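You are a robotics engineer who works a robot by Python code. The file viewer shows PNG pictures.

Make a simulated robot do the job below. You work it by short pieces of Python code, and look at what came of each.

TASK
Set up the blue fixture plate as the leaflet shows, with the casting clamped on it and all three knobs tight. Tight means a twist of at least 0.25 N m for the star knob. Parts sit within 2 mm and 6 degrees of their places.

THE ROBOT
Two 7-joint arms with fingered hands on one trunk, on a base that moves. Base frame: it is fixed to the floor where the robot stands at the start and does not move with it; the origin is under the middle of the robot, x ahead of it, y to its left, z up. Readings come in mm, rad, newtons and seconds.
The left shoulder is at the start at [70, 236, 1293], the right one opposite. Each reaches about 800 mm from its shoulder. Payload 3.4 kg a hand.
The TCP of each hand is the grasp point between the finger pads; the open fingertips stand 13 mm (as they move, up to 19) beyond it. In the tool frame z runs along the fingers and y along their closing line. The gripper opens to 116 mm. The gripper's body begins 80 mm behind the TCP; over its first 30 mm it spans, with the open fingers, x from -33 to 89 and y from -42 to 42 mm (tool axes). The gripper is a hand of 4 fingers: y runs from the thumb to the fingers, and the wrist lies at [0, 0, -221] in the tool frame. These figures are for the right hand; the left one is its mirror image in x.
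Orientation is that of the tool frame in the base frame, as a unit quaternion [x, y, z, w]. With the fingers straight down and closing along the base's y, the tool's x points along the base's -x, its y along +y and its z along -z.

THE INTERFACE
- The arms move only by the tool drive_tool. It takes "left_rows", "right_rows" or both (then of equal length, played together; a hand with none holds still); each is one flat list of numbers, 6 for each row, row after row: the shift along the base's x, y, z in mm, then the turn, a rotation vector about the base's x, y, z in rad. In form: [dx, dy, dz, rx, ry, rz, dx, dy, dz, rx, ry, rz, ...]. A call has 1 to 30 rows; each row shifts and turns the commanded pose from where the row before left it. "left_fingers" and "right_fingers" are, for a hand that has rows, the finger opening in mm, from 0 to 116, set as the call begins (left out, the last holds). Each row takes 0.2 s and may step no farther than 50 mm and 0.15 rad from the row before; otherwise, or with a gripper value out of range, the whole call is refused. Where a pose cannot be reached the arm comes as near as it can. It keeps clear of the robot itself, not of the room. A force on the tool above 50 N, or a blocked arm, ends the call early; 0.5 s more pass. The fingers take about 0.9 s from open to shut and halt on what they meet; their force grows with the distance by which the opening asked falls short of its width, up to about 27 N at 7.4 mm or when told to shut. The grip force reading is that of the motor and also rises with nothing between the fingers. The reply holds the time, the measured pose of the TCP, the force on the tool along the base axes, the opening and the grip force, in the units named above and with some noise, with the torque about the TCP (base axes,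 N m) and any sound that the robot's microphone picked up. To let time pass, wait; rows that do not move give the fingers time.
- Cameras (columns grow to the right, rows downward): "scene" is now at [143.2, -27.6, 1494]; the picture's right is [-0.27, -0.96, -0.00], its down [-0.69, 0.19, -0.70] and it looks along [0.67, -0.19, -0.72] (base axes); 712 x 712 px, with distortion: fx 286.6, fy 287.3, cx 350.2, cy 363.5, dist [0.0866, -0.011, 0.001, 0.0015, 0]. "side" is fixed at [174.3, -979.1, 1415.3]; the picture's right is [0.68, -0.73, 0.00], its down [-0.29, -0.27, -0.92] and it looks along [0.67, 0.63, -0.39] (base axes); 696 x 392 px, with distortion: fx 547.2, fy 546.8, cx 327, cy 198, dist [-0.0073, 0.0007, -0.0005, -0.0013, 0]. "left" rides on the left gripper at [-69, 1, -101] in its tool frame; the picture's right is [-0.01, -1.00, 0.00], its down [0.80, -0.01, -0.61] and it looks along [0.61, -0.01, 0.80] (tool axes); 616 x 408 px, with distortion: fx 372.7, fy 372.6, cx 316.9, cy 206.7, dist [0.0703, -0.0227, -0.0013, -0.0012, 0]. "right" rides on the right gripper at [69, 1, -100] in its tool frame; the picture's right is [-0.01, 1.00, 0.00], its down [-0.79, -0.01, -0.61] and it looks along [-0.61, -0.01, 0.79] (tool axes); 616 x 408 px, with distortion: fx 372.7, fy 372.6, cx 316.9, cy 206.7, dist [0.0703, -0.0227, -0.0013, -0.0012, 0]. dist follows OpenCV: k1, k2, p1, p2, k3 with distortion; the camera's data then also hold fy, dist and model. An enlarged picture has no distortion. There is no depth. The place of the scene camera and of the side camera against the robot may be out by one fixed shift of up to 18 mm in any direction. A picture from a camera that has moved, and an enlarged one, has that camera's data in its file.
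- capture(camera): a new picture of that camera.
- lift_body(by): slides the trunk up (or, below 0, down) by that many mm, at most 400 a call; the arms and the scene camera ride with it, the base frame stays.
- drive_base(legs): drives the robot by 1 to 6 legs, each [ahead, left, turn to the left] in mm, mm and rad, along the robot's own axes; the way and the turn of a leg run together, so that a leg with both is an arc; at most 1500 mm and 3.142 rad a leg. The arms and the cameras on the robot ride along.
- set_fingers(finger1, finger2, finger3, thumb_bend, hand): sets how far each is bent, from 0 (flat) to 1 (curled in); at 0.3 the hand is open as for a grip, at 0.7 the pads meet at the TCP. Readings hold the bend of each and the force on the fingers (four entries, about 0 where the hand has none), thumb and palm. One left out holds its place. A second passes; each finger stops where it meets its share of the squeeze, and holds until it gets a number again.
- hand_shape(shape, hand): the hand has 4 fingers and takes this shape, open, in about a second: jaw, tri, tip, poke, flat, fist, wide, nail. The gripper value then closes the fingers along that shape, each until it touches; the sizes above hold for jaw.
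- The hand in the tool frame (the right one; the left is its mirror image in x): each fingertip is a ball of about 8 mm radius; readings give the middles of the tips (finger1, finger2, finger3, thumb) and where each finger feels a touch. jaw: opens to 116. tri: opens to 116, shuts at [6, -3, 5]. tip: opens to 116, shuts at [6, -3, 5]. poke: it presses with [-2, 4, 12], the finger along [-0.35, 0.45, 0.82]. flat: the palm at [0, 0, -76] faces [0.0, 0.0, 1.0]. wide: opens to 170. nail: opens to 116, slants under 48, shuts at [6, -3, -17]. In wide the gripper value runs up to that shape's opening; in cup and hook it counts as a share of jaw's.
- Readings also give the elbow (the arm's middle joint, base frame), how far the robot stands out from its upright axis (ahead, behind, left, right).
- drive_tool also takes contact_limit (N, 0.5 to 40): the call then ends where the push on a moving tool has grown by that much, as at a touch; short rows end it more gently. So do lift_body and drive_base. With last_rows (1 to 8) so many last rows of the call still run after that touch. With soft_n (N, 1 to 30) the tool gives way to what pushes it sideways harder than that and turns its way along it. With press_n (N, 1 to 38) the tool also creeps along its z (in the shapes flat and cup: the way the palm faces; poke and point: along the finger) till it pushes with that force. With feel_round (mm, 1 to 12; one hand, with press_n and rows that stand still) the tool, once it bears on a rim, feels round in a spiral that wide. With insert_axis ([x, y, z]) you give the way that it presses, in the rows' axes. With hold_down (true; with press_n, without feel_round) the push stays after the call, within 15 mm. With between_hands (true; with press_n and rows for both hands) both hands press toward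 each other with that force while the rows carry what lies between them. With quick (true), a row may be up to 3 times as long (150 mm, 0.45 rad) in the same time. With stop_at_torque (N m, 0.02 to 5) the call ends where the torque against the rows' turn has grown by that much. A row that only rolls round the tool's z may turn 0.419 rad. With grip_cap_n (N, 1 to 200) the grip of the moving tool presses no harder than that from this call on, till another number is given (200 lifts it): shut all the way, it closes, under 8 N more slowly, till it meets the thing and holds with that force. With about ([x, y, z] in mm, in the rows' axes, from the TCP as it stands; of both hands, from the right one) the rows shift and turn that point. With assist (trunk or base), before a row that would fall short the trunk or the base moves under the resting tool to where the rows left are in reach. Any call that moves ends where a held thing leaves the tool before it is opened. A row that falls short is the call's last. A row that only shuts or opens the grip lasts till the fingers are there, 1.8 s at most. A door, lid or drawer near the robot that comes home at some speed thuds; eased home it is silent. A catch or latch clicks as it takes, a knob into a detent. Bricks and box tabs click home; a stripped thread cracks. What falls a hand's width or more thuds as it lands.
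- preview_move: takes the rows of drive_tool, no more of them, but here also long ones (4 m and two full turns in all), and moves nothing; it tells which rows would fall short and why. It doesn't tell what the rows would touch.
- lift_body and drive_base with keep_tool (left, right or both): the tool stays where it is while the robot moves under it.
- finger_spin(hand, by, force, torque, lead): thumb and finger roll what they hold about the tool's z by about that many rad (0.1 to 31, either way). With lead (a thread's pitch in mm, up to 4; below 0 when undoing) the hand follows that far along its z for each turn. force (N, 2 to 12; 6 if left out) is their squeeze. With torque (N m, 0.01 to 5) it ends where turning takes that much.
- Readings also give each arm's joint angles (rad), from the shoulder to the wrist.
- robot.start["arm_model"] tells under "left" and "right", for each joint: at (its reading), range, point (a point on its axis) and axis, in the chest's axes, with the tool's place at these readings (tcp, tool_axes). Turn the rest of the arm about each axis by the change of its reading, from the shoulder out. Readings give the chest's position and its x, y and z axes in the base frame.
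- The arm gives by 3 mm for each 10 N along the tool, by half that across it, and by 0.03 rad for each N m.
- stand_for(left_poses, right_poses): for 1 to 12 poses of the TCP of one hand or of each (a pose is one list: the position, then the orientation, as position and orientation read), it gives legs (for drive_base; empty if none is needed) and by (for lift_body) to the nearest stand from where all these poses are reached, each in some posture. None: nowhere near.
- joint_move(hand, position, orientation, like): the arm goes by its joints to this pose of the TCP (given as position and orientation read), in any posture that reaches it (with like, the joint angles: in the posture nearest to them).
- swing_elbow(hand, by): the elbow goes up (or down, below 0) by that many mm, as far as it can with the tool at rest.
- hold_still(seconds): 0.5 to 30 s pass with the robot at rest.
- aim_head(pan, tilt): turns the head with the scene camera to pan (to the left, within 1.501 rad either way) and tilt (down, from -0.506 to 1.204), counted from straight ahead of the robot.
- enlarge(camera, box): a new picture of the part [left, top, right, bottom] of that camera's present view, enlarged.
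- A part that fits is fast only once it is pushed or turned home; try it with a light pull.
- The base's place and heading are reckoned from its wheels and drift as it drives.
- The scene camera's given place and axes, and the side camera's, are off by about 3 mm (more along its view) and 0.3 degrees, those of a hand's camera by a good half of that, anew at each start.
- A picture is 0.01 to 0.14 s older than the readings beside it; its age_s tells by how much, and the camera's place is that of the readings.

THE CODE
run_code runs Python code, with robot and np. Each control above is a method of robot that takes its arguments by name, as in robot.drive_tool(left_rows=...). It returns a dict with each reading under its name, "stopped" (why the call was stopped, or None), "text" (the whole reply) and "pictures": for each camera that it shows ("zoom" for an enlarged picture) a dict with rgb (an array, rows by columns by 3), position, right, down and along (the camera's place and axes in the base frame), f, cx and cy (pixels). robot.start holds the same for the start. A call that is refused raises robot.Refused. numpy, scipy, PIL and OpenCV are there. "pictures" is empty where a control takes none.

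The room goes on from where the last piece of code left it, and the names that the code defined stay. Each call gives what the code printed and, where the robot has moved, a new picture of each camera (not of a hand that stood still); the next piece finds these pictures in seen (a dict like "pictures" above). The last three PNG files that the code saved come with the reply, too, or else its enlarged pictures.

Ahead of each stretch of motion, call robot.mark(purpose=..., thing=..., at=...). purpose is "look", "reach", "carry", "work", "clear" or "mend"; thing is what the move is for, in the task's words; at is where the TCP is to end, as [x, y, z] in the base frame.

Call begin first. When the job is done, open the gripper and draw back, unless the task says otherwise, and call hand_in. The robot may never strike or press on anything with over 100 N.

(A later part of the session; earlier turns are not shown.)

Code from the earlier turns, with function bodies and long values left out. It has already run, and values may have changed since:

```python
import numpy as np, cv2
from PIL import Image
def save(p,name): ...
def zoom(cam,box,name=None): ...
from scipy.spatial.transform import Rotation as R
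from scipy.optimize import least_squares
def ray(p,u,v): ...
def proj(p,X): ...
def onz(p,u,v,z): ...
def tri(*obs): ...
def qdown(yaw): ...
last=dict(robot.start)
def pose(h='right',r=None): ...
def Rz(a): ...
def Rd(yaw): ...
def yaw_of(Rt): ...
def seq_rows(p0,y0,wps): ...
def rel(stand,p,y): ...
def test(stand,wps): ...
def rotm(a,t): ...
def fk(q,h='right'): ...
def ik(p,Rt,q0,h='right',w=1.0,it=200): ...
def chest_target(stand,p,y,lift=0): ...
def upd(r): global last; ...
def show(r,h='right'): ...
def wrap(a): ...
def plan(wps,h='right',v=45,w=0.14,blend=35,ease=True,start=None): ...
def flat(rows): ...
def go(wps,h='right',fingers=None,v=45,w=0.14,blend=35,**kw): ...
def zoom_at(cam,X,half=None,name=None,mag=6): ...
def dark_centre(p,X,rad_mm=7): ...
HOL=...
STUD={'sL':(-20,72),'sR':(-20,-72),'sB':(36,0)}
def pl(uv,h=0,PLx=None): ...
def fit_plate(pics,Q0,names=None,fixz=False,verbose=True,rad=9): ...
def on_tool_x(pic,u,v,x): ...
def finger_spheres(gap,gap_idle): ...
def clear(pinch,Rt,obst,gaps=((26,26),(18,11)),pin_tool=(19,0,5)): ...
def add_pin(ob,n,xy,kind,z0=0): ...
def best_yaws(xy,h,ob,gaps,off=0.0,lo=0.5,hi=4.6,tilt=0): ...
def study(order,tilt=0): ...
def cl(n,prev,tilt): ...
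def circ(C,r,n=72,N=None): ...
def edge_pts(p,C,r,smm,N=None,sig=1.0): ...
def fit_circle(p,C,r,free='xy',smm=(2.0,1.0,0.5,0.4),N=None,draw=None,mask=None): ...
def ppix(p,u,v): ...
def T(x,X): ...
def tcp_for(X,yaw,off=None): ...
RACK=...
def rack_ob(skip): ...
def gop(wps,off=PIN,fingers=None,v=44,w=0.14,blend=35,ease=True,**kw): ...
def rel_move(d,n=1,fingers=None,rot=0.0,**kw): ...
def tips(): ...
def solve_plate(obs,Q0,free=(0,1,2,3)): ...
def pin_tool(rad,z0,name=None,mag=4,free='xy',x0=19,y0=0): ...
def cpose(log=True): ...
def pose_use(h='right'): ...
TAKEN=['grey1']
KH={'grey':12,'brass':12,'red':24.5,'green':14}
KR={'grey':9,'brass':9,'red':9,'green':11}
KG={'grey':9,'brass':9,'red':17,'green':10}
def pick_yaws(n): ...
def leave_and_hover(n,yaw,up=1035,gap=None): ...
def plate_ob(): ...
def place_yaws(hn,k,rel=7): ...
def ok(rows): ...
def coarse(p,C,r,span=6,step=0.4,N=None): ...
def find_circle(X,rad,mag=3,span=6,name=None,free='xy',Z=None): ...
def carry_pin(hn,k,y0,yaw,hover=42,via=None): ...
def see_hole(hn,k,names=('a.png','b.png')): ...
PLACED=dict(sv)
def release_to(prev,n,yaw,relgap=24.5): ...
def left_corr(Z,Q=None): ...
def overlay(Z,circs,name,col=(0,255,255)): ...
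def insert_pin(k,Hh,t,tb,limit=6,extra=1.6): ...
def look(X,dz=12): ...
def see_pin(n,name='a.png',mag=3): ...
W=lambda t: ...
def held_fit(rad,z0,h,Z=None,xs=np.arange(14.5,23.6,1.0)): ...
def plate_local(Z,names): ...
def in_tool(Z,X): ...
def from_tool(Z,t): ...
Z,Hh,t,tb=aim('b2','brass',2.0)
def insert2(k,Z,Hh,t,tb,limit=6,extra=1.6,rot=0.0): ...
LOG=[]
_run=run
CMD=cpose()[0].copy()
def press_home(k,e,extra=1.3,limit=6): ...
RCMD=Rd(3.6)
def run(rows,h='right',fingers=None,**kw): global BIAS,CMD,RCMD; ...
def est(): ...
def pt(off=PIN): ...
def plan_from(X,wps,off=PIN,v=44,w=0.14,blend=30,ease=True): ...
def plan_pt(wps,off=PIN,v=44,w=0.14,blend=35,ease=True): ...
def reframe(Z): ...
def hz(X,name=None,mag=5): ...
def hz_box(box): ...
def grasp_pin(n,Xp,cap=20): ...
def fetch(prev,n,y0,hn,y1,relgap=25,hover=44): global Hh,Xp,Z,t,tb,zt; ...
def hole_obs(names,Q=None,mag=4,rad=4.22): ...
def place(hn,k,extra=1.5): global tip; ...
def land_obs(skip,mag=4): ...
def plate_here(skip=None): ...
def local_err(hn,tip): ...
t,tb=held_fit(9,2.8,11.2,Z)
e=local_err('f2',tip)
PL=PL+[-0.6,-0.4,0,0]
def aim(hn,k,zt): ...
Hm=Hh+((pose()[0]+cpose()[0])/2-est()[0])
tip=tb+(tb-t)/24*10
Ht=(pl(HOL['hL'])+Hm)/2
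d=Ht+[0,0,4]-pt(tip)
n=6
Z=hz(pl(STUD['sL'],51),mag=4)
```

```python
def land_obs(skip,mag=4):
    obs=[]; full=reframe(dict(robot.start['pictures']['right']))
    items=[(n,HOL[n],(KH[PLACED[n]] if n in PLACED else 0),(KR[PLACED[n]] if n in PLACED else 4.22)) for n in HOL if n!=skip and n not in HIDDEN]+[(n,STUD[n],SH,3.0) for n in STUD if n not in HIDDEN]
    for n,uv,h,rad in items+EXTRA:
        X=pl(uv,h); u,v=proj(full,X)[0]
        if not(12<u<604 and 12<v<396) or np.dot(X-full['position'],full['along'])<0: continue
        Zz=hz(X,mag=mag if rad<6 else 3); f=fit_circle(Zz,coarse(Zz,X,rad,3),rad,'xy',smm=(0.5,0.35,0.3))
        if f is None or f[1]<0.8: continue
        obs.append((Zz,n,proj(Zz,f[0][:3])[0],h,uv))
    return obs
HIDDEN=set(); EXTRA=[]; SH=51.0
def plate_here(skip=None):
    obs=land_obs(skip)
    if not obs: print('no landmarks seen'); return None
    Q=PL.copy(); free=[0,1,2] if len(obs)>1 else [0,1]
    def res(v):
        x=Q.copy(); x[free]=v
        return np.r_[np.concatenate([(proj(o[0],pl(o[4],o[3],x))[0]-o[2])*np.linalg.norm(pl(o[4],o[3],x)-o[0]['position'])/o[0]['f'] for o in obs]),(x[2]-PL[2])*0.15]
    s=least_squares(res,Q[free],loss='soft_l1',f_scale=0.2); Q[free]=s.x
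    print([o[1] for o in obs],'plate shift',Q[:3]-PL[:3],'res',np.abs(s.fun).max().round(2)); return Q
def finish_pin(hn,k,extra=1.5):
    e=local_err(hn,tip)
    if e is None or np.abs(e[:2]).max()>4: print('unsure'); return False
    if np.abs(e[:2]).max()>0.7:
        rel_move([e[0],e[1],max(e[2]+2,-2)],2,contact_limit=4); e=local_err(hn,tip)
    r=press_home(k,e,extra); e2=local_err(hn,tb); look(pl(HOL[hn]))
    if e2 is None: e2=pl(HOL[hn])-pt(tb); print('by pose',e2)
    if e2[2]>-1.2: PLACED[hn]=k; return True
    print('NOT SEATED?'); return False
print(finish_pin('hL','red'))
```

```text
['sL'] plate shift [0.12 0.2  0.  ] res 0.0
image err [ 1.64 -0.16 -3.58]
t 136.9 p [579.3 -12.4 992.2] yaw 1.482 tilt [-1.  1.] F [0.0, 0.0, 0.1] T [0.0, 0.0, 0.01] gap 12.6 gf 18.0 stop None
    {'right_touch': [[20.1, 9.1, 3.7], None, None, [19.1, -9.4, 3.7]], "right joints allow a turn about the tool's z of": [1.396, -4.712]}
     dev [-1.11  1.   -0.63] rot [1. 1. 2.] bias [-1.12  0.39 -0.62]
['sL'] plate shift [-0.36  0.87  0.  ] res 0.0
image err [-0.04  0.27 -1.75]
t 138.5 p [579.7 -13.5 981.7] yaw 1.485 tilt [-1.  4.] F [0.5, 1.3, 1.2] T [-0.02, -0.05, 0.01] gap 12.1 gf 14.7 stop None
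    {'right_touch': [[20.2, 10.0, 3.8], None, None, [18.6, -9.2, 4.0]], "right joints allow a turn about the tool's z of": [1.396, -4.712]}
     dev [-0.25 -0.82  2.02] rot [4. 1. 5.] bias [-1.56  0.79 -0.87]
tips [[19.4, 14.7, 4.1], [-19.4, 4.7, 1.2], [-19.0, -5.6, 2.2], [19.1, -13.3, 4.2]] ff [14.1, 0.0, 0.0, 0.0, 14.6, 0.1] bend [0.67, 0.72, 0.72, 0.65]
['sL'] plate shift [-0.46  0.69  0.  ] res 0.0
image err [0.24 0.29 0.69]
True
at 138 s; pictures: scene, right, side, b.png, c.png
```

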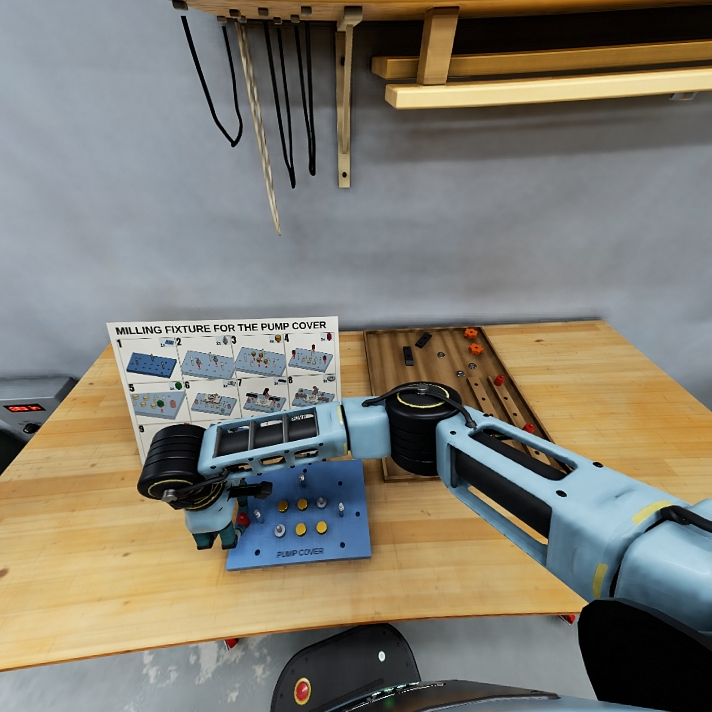

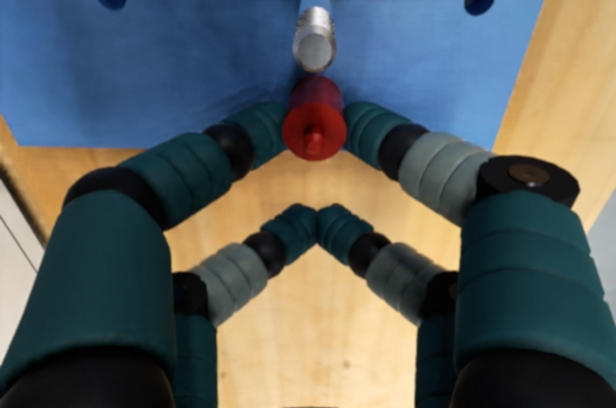

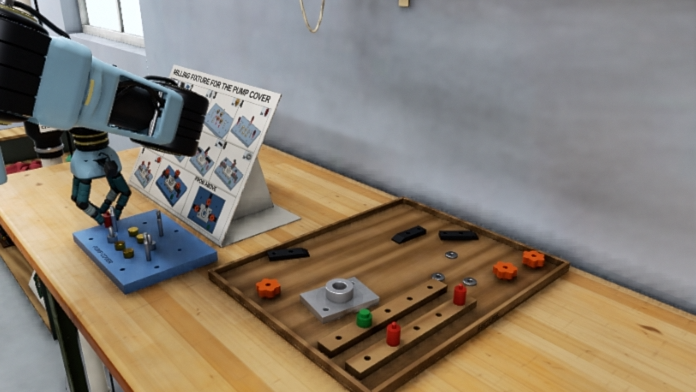

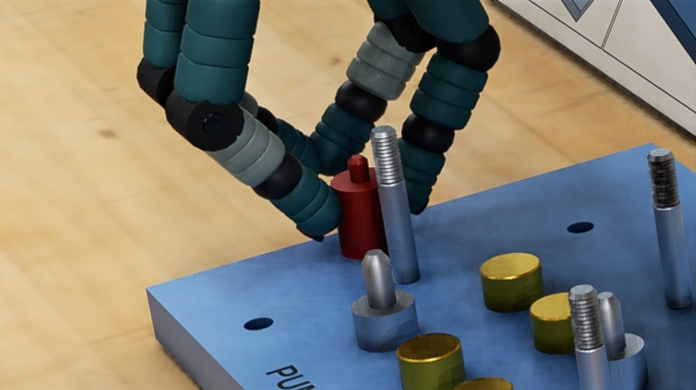

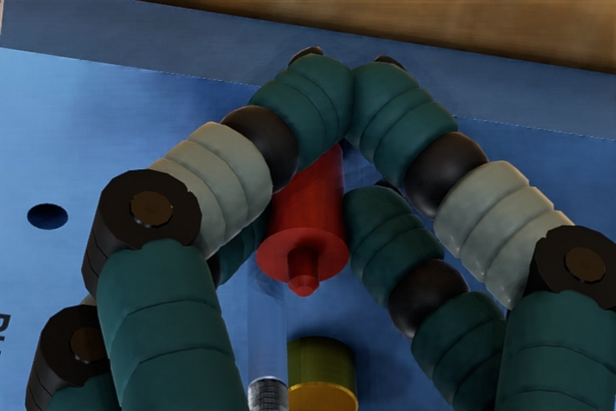

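```python
BIAS=np.array([-0.8,0.4,-0.3]); DEV=np.zeros(3)
def run(rows,h='right',fingers=None,**kw):
    global CMD,RCMD,BIAS,DEV
    rows=np.array(rows,float).reshape(-1,6); r=_run(rows,h,fingers,**kw)
    if h=='right':
        p,Rp=pose(); c,Rc=cpose(False)
        if r['stopped'] or 'press_n' in kw or 'soft_n' in kw:
            CMD=(p+c)/2-BIAS; DEV=np.zeros(3)
            if np.abs(rows[:,3:]).max()>0 or 'soft_n' in kw: RCMD=Rd(yaw_of(Rp)) if abs(Rp.apply([0,0,1])[2])>0.9998 else Rp
        else:
            CMD=CMD+rows[:,:3].sum(0)
            for r_ in rows: RCMD=R.from_rotvec(r_[3:])*RCMD
            if np.abs(rows).max()>0:
                DEV=(p+c)/2-CMD-BIAS; BIAS=BIAS+0.15*DEV; DEV=0.85*DEV; print('     dev',DEV,'rot',((Rp*RCMD.inv()).as_rotvec()*1000).round(),'bias',BIAS)
        LOG.append((CMD.copy(),p,c,r['stopped']))
    return r
def grasp_pin(n,Xp,cap=20):
    k=n.rstrip('1234'); tgt=np.array(Xp)-[0,0,KH[k]-KG[k]]+0.7*DEV*[1,1,0]
    r=gop([(tgt+[0,0,14],None),(tgt,None)],v=12,blend=5)
    X=np.r_[pt()[:2],Xp[2]]; C,q,Z,im=find_circle(X,KR[k],3,span=4,name='c.png'); f=fit_circle(Z,C,KR[k],'xyz',smm=(0.5,0.4))
    e=C-[0,0,KH[k]-KG[k]]-pt(); e[2]=0; print('pinch err',e,q,'free z',f[0][:3]-C)
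    if q<0.6 or np.abs(e).max()>4.5: print('unsure'); return None
    if np.linalg.norm(e)>1.2: rel_move(e*0.85,1)
    ZT=est()[0][2]-Xp[2]
    r=rel_move([0,0,0],1,fingers=2*KR[k]-10,grip_cap_n=cap); tips()
    good=last['right_finger forces'][0]>3 and last['right_finger forces'][4]>3
    if good: TAKEN.append(n)
    return ZT if good else None
def place(hn,k,extra=1.5):
    global tip
    tip=tb+(tb-t)/KH[k]*10*np.array([0.8,0.8,1])
    d=Hh+[0,0,3.5]+0.7*DEV*[1,1,0]-pt(tip); n=int(np.ceil(abs(d[2])/5))
    r=run([np.r_[np.r_[d[:2],0]/2*(i<2)+[0,0,d[2]/n],0,0,0] for i in range(n)],contact_limit=4)
    if r['stopped']: print('STOPPED'); return False
    return finish_pin(hn,k,extra)
fetch('first red heel post','red3',2.15,'hB',2.12,relgap=25)
```

```text
t 139.7 p [579.1 -11.7 980. ] yaw 1.482 tilt [-1.  1.] F [-0.5, -0.4, -0.1] T [-0.01, 0.03, 0.0] gap 26.4 gf 0.1 stop None
    {'left_mean force': [-0.05, 0.1, 0.02], 'right_mean force': [-0.02, 0.39, 0.55], "right joints allow a turn about the tool's z of": [1.396, -4.712]}
t 145.0 p [ 795.6 -641.6 1005.7] yaw 2.152 tilt [-3. -1.] F [1.2, 0.9, 0.7] T [0.01, -0.05, 0.0] gap 26.3 gf 0.2 stop None
    {"right joints allow a turn about the tool's z of": [3.491, -2.443]}
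     dev [-1.79 -1.23 -0.19] rot [-1.  3.  2.] bias [-1.12  0.18 -0.33]
[1.148, 1.08, -1.283, 1.031, -1.695, 1.4, -0.543]
red3 guess [ 807.89 -656.16  983.7 ] fit [ 810.48 -654.58  983.7 ] 0.97 free z (array([ 810.3 , -654.28,  982.81,    9.  ]), 0.99)
t 146.4 p [ 798.1 -639.9  980. ] yaw 2.152 tilt [-2.  1.] F [-0.4, 1.0, 0.8] T [-0.02, -0.05, -0.01] gap 26.3 gf 0.0 stop None
    {"right joints allow a turn about the tool's z of": [3.491, -2.443]}
     dev [-0.99 -0.27 -0.14] rot [1. 2. 2.] bias [-1.29  0.13 -0.36]
pinch err [ 0.51 -0.06  0.  ] 0.99 free z [-0.32  0.47 -1.22]
t 147.7 p [ 798.  -640.   979.6] yaw 2.152 tilt [-4.  2.] F [0.0, 0.4, 0.4] T [-0.02, 0.05, 0.02] gap 15.2 gf 20.0 stop None
    {'left_mean force': [-0.14, -0.1, 0.0], 'right_mean force': [-0.16, 0.02, -0.01], 'right_touch': [[19.4, 7.2, 4.2], None, None, [17.7, -10.0, 3.6]], "right joints allow a turn about the tool's z of": [3.491, -2.443]}
tips [[18.3, 13.4, 4.4], [-18.6, 5.6, 0.7], [-18.7, -4.9, 0.4], [18.3, -13.8, 3.1]] ff [18.0, 0.1, 0.0, 0.0, 18.1, 0.0] bend [0.67, 0.72, 0.72, 0.64]
t 152.5 p [ 642.9 -126.2 1025.2] yaw 2.124 tilt [-8.  2.] F [-0.9, 0.0, -0.9] T [-0.01, 0.0, -0.01] gap 15.3 gf 20.0 stop None
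    {'right_touch': [[17.9, 7.4, 4.5], None, None, [17.8, -9.5, 2.2]], "right joints allow a turn about the tool's z of": [2.269, -3.84]}
     dev [-0.42  0.52  0.64] rot [2. 8. 4.] bias [-1.36  0.23 -0.25]
tips [[18.3, 13.4, 4.4], [-18.6, 5.6, 0.7], [-18.7, -4.9, 0.4], [18.3, -13.8, 3.1]] ff [17.9, 0.0, 0.0, 0.0, 17.9, 0.1] bend [0.67, 0.72, 0.72, 0.64]
[1.222, 0.262, -1.482, 1.662, -1.902, 1.593, 0.93]
top (array([19.03, -0.63, -4.03]), 0.42) bottom (array([18.78, -1.01, 19.97]), 0.36)
hole [ 654.48 -144.61  960.4 ] 1.0 in tool [20.43 -0.33 64.11]
at 153 s; pictures: scene, right, side, b.png, c.png, a.png
```

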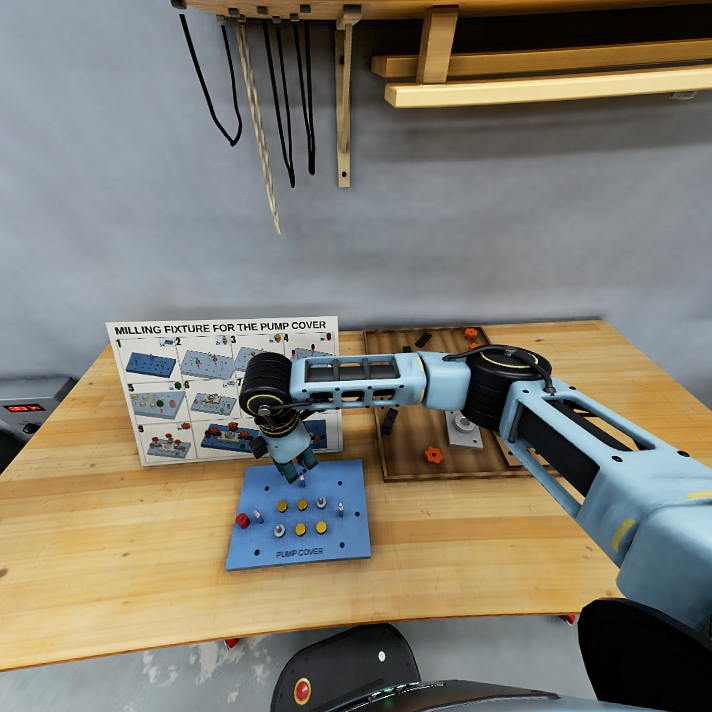

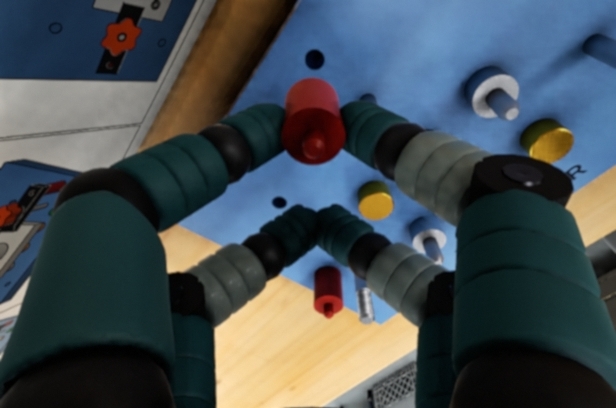

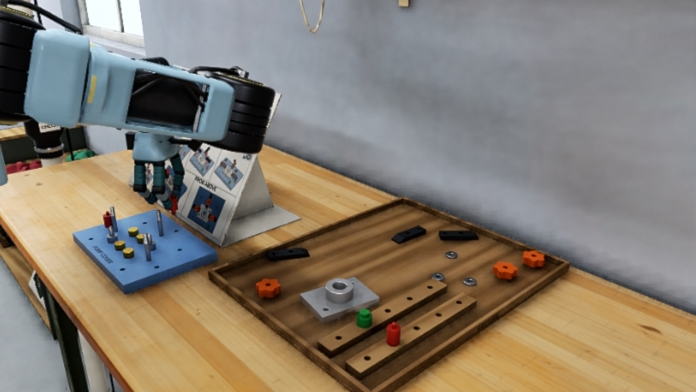

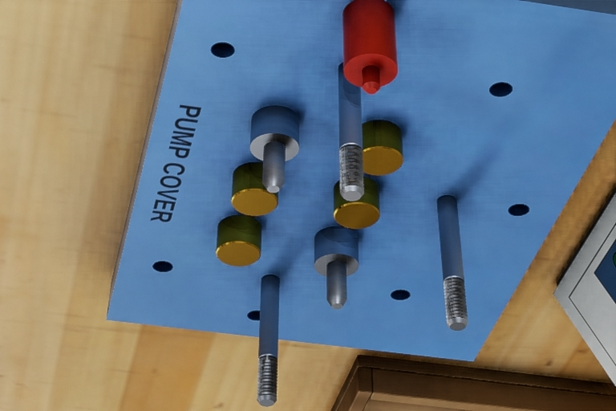

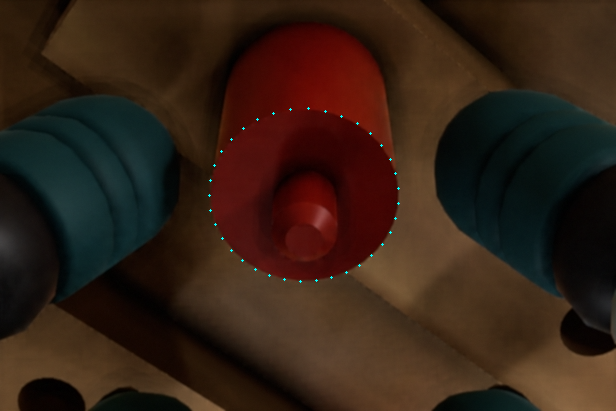

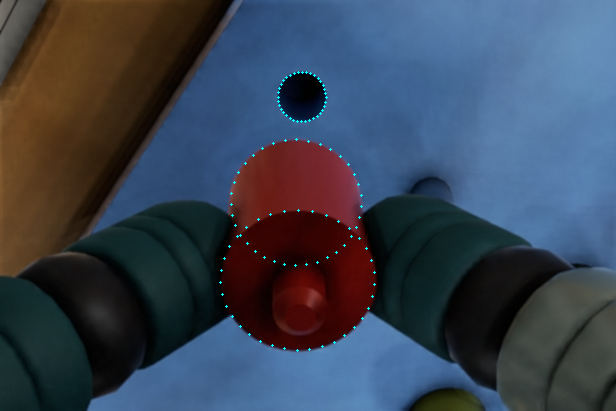

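```python
Q=plate_here(); print('hB model',pl(HOL['hB'],0,Q),'seen',Hh)
print(place('hB','red'))
```

```text
['f1', 'f3', 'b1', 'b3', 'hL', 'hB', 'hBL', 'sL'] plate shift [ 1.   -0.83  0.77] res 0.5
hB model [ 654.52 -144.48  961.17] seen [ 654.48 -144.61  960.4 ]
t 154.5 p [ 643.3 -129.   994.4] yaw 2.124 tilt [-6.  1.] F [0.2, -0.3, -0.5] T [0.04, 0.01, 0.0] gap 13.8 gf 19.9 stop None
    {'right_touch': [[19.0, 8.3, 3.3], None, None, [17.1, -9.9, 3.3]], "right joints allow a turn about the tool's z of": [2.443, -3.84]}
     dev [-0.53 -0.66  0.07] rot [1. 6. 4.] bias [-1.46  0.11 -0.23]
['hL', 'sL', 'sB'] plate shift [0.15 0.19 0.13] res 0.53
image err [-0.43  0.9  -3.38]
t 155.3 p [ 642.7 -128.2  993.4] yaw 2.124 tilt [-6.  1.] F [0.0, 0.0, -0.8] T [0.0, -0.01, 0.01] gap 13.8 gf 20.1 stop None
    {'right_touch': [[18.9, 6.8, 3.6], None, None, [18.1, -10.2, 3.6]], "right joints allow a turn about the tool's z of": [2.443, -3.84]}
     dev [-0.26 -0.18  0.49] rot [1. 6. 4.] bias [-1.5   0.08 -0.15]
['f3', 'hL', 'sL', 'sB'] plate shift [-0.05  0.74  0.17] res 0.56
image err [-0.15  0.58 -2.04]
t 156.8 p [ 641.6 -127.1  980.3] yaw 2.124 tilt [-6.  1.] F [0.9, 0.1, 0.9] T [-0.03, 0.02, -0.03] gap 13.8 gf 19.7 stop None
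    {'right_touch': [[19.1, 8.6, 4.1], None, None, [17.7, -10.5, 3.7]], "right joints allow a turn about the tool's z of": [2.618, -3.84]}
     dev [-1.04  0.13  0.97] rot [1. 6. 4.] bias [-1.69  0.1   0.02]
tips [[18.3, 13.4, 4.4], [-18.6, 5.6, 0.7], [-18.7, -4.9, 0.4], [18.1, -14.3, 4.5]] ff [17.8, 0.0, 0.1, 0.0, 18.2, 0.0] bend [0.67, 0.72, 0.72, 0.64]
['hL', 'sB'] plate shift [-0.67  1.29 -1.22] res 0.18
image err [-0.37  0.66 -0.07]
True
at 157 s; pictures: scene, right, side, b.png, c.png
```

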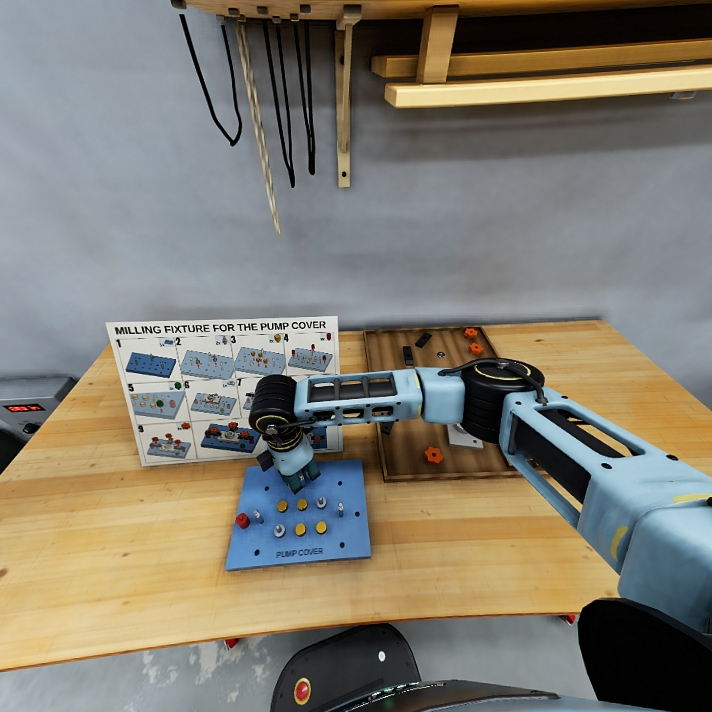

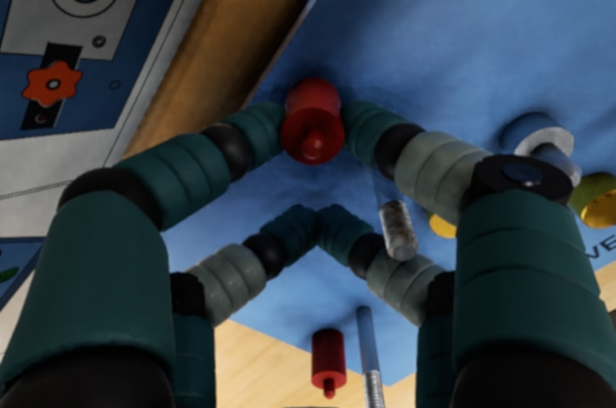

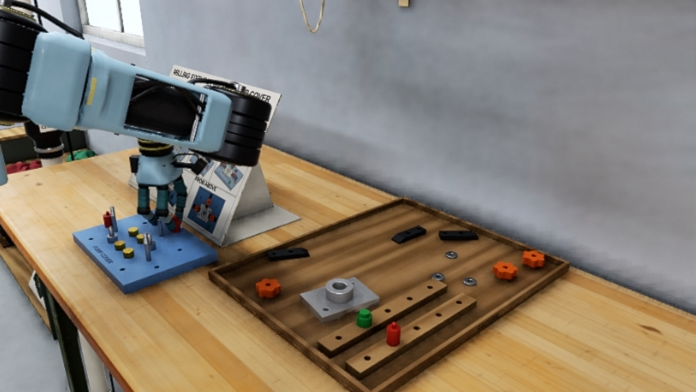

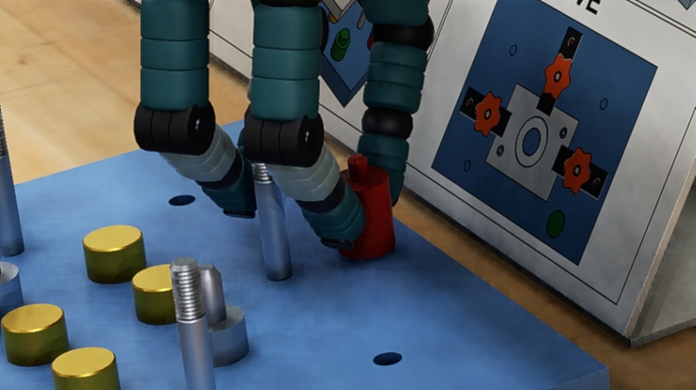

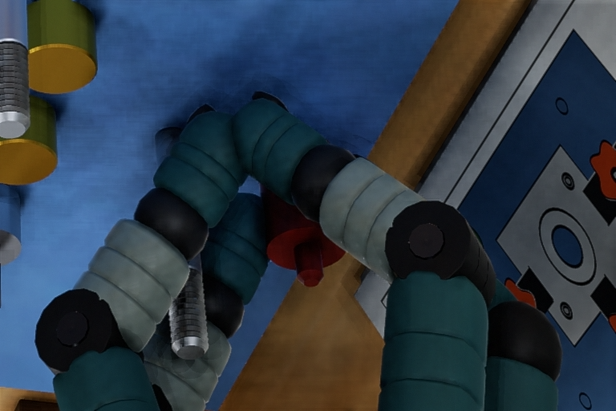

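```python
def finish_pin(hn,k,extra=1.5):
    e=local_err(hn,tip)
    if e is None or np.abs(e[:2]).max()>4: print('unsure'); return False
    if np.linalg.norm(e[:2])>1.1:
        rel_move([e[0],e[1],max(e[2]+2,-2)],2,contact_limit=4); e=local_err(hn,tip)
    e[:2]*=0.8
    r=press_home(k,e,extra); e2=local_err(hn,tb); look(pl(HOL[hn]))
    if e2 is None: e2=pl(HOL[hn])-pt(tb); print('by pose',e2)
    if e2[2]>-1.2: PLACED[hn]=k; return True
    print('NOT SEATED?'); return False
print(clear([*RACK['red2'],974.7],Rd(2.6),rack_ob(TAKEN+['red2']),((27,27),(14,0))))
fetch('second red heel post','red2',2.6,'hR',2.36,relgap=25)
```

```text
(np.float64(10.97059897107906), 'green_0')
t 158.3 p [ 642.8 -128.   978.2] yaw 2.124 tilt [-6.  1.] F [0.8, -1.0, 0.7] T [0.01, 0.0, -0.01] gap 25.7 gf 0.0 stop None
    {'left_mean force': [-0.05, 0.3, -0.13], 'right_mean force': [0.4, 0.02, 0.61], "right joints allow a turn about the tool's z of": [2.618, -3.84]}
t 163.0 p [ 647.7 -629.7 1005.6] yaw 2.601 tilt [-4. -5.] F [0.7, 0.3, -0.7] T [-0.01, 0.01, 0.0] gap 26.2 gf 0.1 stop None
    {"right joints allow a turn about the tool's z of": [3.665, -2.269]}
     dev [-1.48 -0.07  0.33] rot [-5.  4.  1.] bias [-1.95  0.09  0.08]
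[1.019, 1.641, -1.389, 1.817, -1.632, 1.206, -0.735]
red2 guess [ 665.9  -640.11  983.7 ] fit [ 667.07 -639.27  983.7 ] 0.99 free z (array([ 666.61, -639.  ,  982.3 ,    9.  ]), 1.0)
t 164.3 p [ 650.4 -629.8  978.8] yaw 2.601 tilt [-5. -5.] F [-0.9, -0.7, -0.3] T [0.01, 0.03, 0.0] gap 26.2 gf 0.0 stop None
    {"right joints allow a turn about the tool's z of": [3.665, -2.269]}
     dev [ 0.23 -0.41 -0.71] rot [-5.  5.  1.] bias [-1.91  0.02 -0.04]
pinch err [-0.05 -0.61  0.  ] 0.99 free z [-0.03  0.01 -0.06]
t 165.6 p [ 650.4 -629.9  978.4] yaw 2.601 tilt [-5. -5.] F [0.0, 0.3, -0.6] T [0.0, 0.05, 0.05] gap 14.4 gf 19.6 stop None
    {'left_mean force': [-0.08, -0.2, -0.02], 'right_mean force': [-0.04, -0.13, 0.19], 'right_touch': [[19.3, 9.1, 4.3], None, None, [19.7, -9.4, 3.4]], "right joints allow a turn about the tool's z of": [3.665, -2.269]}
tips [[19.5, 14.0, 4.5], [-18.6, 5.5, 1.2], [-19.1, -4.7, 1.4], [17.9, -14.6, 3.6]] ff [18.1, 0.0, 0.0, 0.0, 18.0, 0.0] bend [0.66, 0.72, 0.72, 0.65]
t 169.4 p [ 542.7 -220.5 1025.4] yaw 2.364 tilt [-9. -1.] F [0.7, -0.6, -0.3] T [0.0, 0.03, -0.01] gap 13.9 gf 20.2 stop None
    {'right_touch': [[19.0, 8.7, 3.5], None, None, [19.0, -8.7, 3.4]], "right joints allow a turn about the tool's z of": [2.269, -4.014]}
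     dev [-0.82  1.54  0.35] rot [-1.  9.  4.] bias [-2.05  0.29  0.02]
tips [[19.5, 14.0, 4.5], [-18.6, 5.5, 1.2], [-19.1, -4.7, 1.4], [17.5, -12.7, 2.7]] ff [17.2, 0.0, 0.0, 0.0, 17.2, 0.0] bend [0.66, 0.72, 0.72, 0.65]
[1.15, 0.63, -1.529, 2.26, -1.96, 1.623, 0.929]
top (array([20.1 ,  0.19, -4.13]), 0.42) bottom (array([20.02, -0.12, 19.87]), 0.38)
hole [ 557.23 -236.68  960.4 ] 1.0 in tool [20.22  0.26 64.06]
at 169 s; pictures: scene, right, side, b.png, c.png, a.png
```

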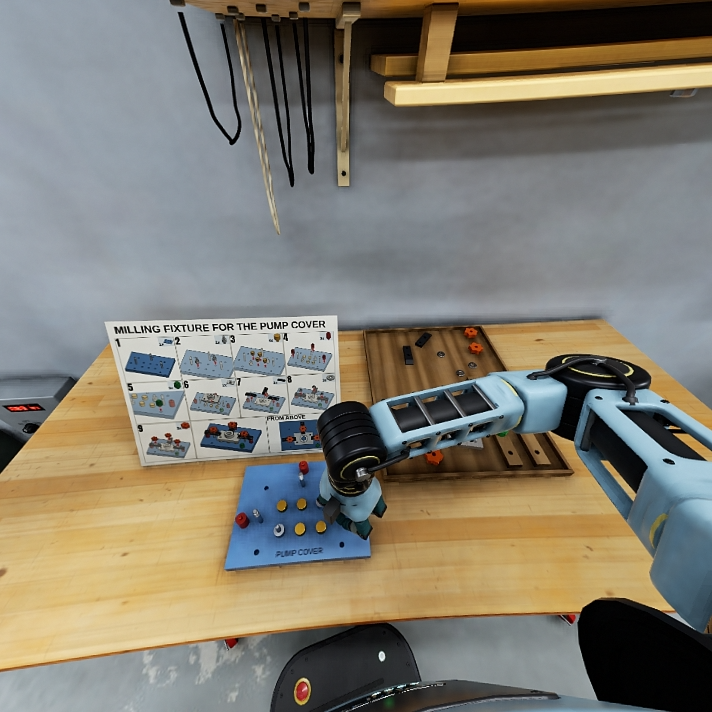

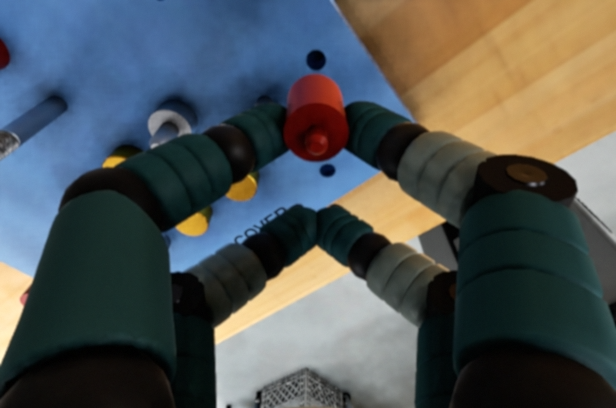

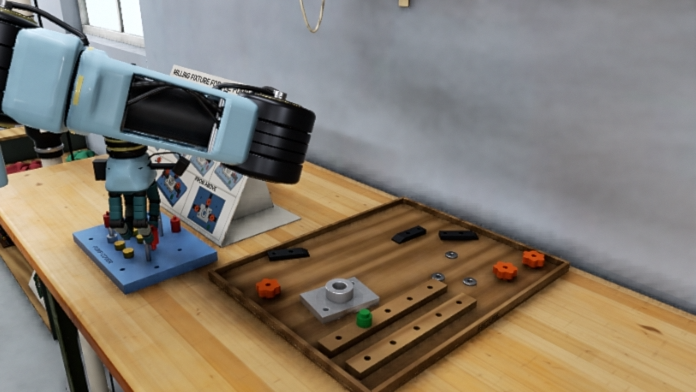

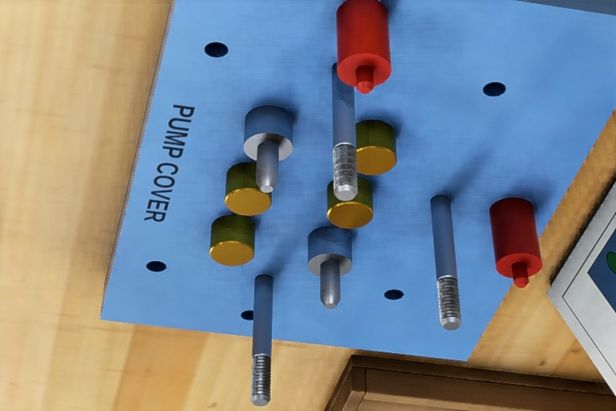

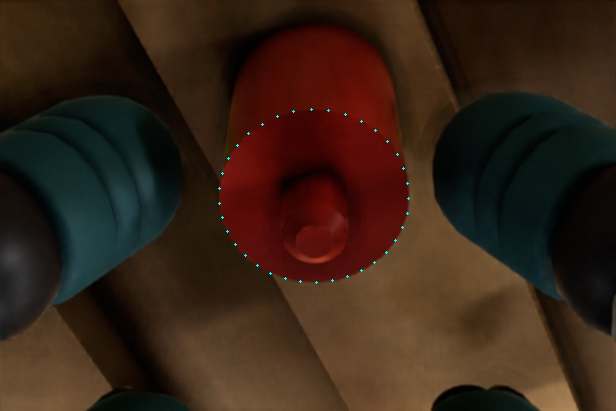

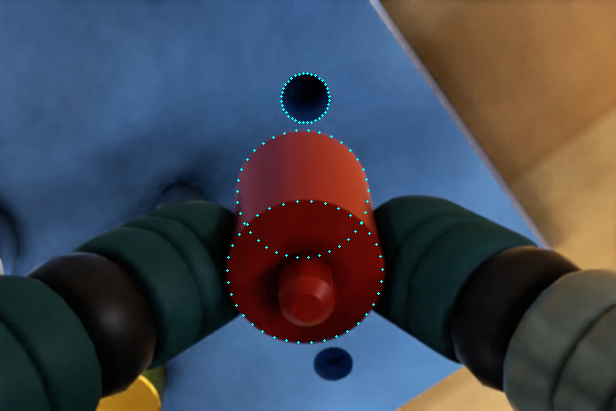

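```python
print(place('hR','red'))
KG['green']=10; print(pick_yaws('green'),place_yaws('hFR','green'))
```

```text
t 172.0 p [ 540.5 -222.   994. ] yaw 2.364 tilt [-8.  1.] F [0.3, 0.0, -0.4] T [0.01, 0.02, -0.02] gap 13.9 gf 20.2 stop None
    {'right_touch': [[18.7, 9.0, 4.0], None, None, [18.5, -9.7, 2.4]], "right joints allow a turn about the tool's z of": [2.443, -4.014]}
     dev [-1.04  0.27 -0.2 ] rot [1. 8. 4.] bias [-2.24  0.34 -0.02]
['f3', 'sR'] plate shift [-0.54  0.52 -0.25] res 0.32
image err [-0.33  0.17 -3.72]
t 173.6 p [ 541.  -221.7  978.5] yaw 2.364 tilt [-8.  1.] F [-0.2, 0.2, 2.4] T [-0.03, 0.0, 0.0] gap 14.0 gf 20.2 stop None
    {'right_touch': [[18.8, 8.3, 3.7], None, None, [18.4, -9.4, 3.1]], "right joints allow a turn about the tool's z of": [2.443, -4.014]}
     dev [-0.74 -0.61 -0.09] rot [1. 8. 4.] bias [-2.37  0.23 -0.03]
tips [[17.8, 12.8, 4.5], [-18.6, 5.5, 1.2], [-19.1, -4.7, 1.4], [17.5, -12.7, 2.7]] ff [18.4, 0.1, 0.1, 0.1, 18.5, 0.0] bend [0.67, 0.72, 0.72, 0.65]
['hFL', 'sR'] plate shift [ 1.93 -1.75 -0.58] res 2.54
image err [ 2.59 -2.04  1.18]
True
([(-0.14, 19.4), (1.18, 12.6), (2.54, 19.1), (4.34, 51.6)], 51.6) ([(2.0, 6.1), (3.32, 17.8), (4.12, 4.7)], 17.8)
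at 174 s; pictures: scene, right, side, b.png, c.png
```

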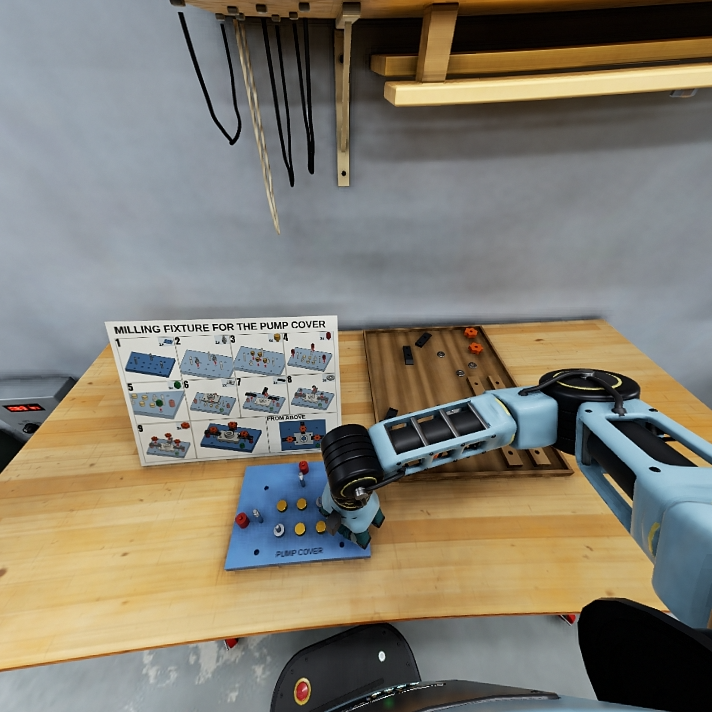

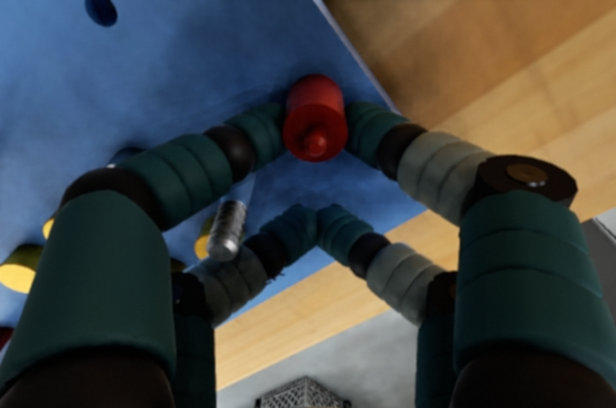

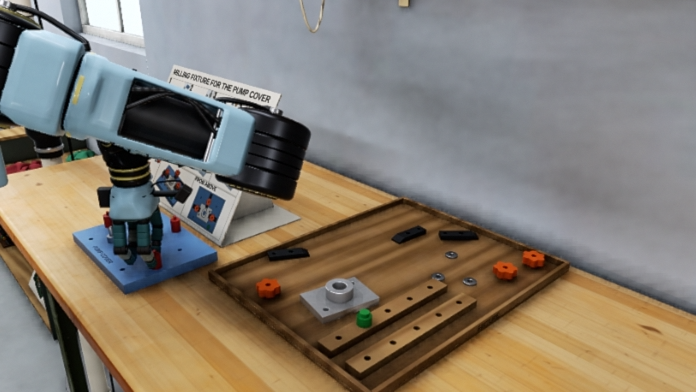

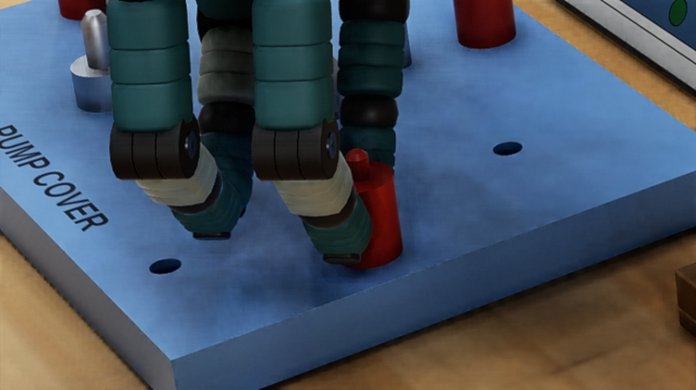

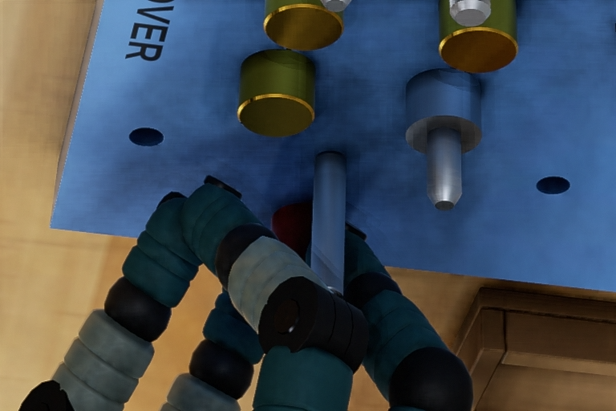

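```python
fetch('third red heel post','green',2.7,'hFR',3.25,relgap=25,hover=46)
```

```text
t 175.6 p [ 543.3 -221.6 1030.4] yaw 2.362 tilt [-4.  2.] F [-0.4, -1.4, -0.4] T [0.0, -0.01, -0.03] gap 23.9 gf 0.0 stop None
    {"right joints allow a turn about the tool's z of": [2.269, -4.014]}
     dev [ 1.34 -0.36 -1.24] rot [2. 4. 2.] bias [-2.13  0.17 -0.25]
t 179.2 p [ 656.  -576.5 1001.6] yaw 2.704 tilt [-5. -3.] F [-1.2, -0.3, 0.6] T [-0.01, -0.02, -0.01] gap 29.8 gf 0.1 stop None
    {"right joints allow a turn about the tool's z of": [3.665, -2.269]}
     dev [1.08 0.65 1.  ] rot [-3.  5.  4.] bias [-1.94  0.28 -0.08]
[1.033, 1.552, -1.398, 1.899, -1.705, 1.234, -0.656]
green guess [ 671.79 -585.61  973.7 ] fit [ 671.4  -586.21  973.7 ] 0.69 free z (array([ 670.7 , -586.01,  971.63,   11.  ]), 1.0)
poor fit
at 179 s; pictures: scene, right, side, c.png
```

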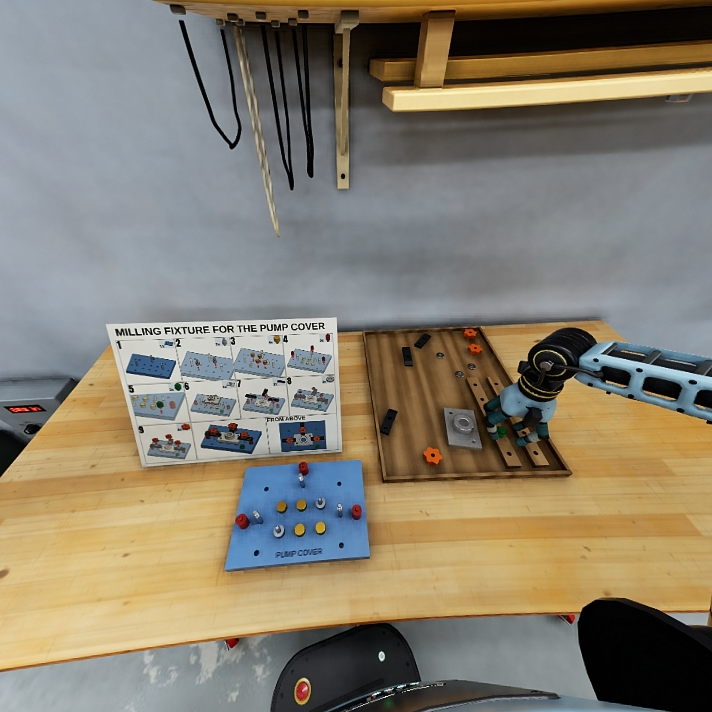

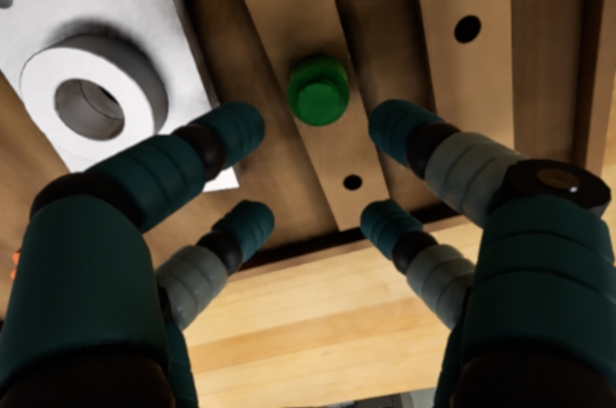

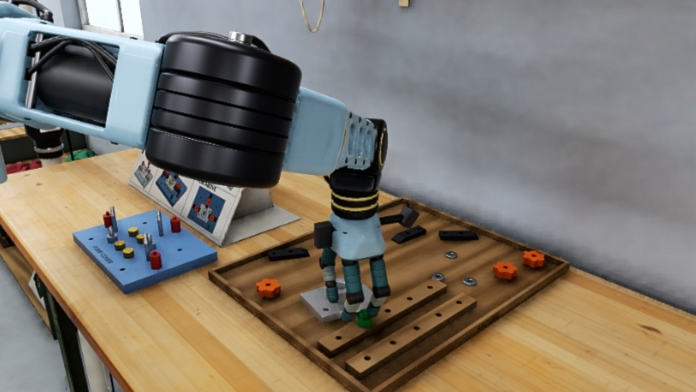

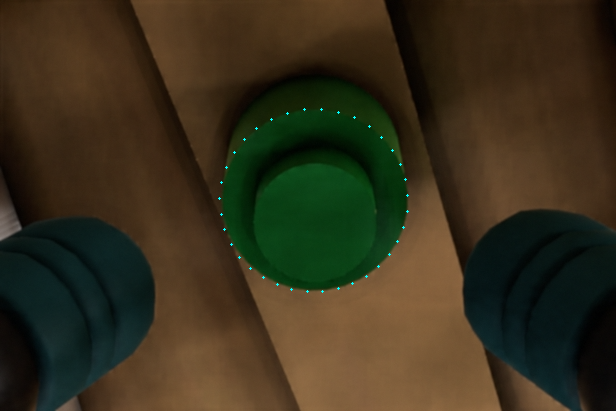

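```python
Zc=hz_box([0,0,250,166]); Xb=onz(Zc,*((np.array([88,110])-[0,0])*616/250),977.5); im=Zc['rgb'].copy()
print('boss bore',Xb,fit_circle(Zc,coarse(Zc,Xb,11,3),11,'xyr',draw=im),fit_circle(Zc,coarse(Zc,Xb,20,3),20,'xyr',draw=im)); Image.fromarray(im).save('b.png')
KH['green']=13.6; KG['green']=9.6
Xp=np.array([671.1,-586.1,973.3])
zt=grasp_pin('green',Xp)
if zt is not None and carry_pin('hFR','green',2.7,3.25,hover=48) is not None:
    Z,Hh,t,tb=aim('hFR','green',zt)
```

```text
boss bore [ 701.84 -515.29  977.5 ] (array([ 701.56, -514.16,  977.5 ,   11.11]), 0.86) (array([ 701.51, -514.29,  977.5 ,   20.42]), 0.67)
t 180.3 p [ 654.8 -577.1  973.8] yaw 2.702 tilt [-7. -3.] F [0.9, -0.9, 0.3] T [-0.01, 0.01, 0.0] gap 29.8 gf 0.0 stop None
    {"right joints allow a turn about the tool's z of": [3.665, -2.269]}
     dev [ 0.22 -0.31 -0.7 ] rot [-3.  7.  2.] bias [-1.9   0.23 -0.2 ]
pinch err [-0.78  0.2   0.  ] 1.0 free z [-0.22  0.1  -0.5 ]
t 181.8 p [ 654.9 -576.9  973.6] yaw 2.704 tilt [-5. -3.] F [-0.8, 0.3, -0.2] T [0.03, 0.01, 0.02] gap 15.6 gf 14.1 stop None
    {'left_mean force': [-0.06, 0.06, -0.22], 'right_mean force': [0.18, 0.05, 0.28], 'right_touch': [[17.9, 12.4, 4.1], None, None, [19.2, -9.5, 3.6]], "right joints allow a turn about the tool's z of": [3.665, -2.269]}
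tips [[18.3, 17.0, 4.5], [-19.9, 5.9, 0.2], [-18.7, -4.9, -0.6], [18.4, -15.3, 3.5]] ff [15.9, 0.0, 0.1, 0.0, 15.8, 0.0] bend [0.64, 0.72, 0.72, 0.64]
t 186.1 p [ 494.4 -201.8 1020.7] yaw -3.029 tilt [-4. -8.] F [-0.7, 0.1, -1.3] T [-0.01, 0.03, 0.02] gap 14.6 gf 10.3 stop None
    {'right_touch': [[17.8, 11.6, 5.3], None, None, [19.2, -9.8, 3.3]], "right joints allow a turn about the tool's z of": [2.967, -3.316]}
     dev [-0.14  0.53 -1.54] rot [-8.  4.  4.] bias [-1.93  0.32 -0.47]
tips [[18.3, 17.0, 4.5], [-18.3, 5.5, 1.1], [-19.0, -6.2, 0.7], [18.4, -15.3, 3.5]] ff [10.4, 0.0, 0.0, 0.1, 10.3, 0.0] bend [0.64, 0.72, 0.72, 0.65]
[1.131, 0.518, -1.599, 2.325, -2.014, 1.656, 0.216]
top (array([18.25,  0.81,  0.88]), 0.38) bottom (array([18.26,  0.69, 14.48]), 0.42)
hole [ 514.22 -201.84  960.4 ] 1.0 in tool [19.04  0.75 62.33]
at 186 s; pictures: scene, right, side, b.png, c.png, a.png
```

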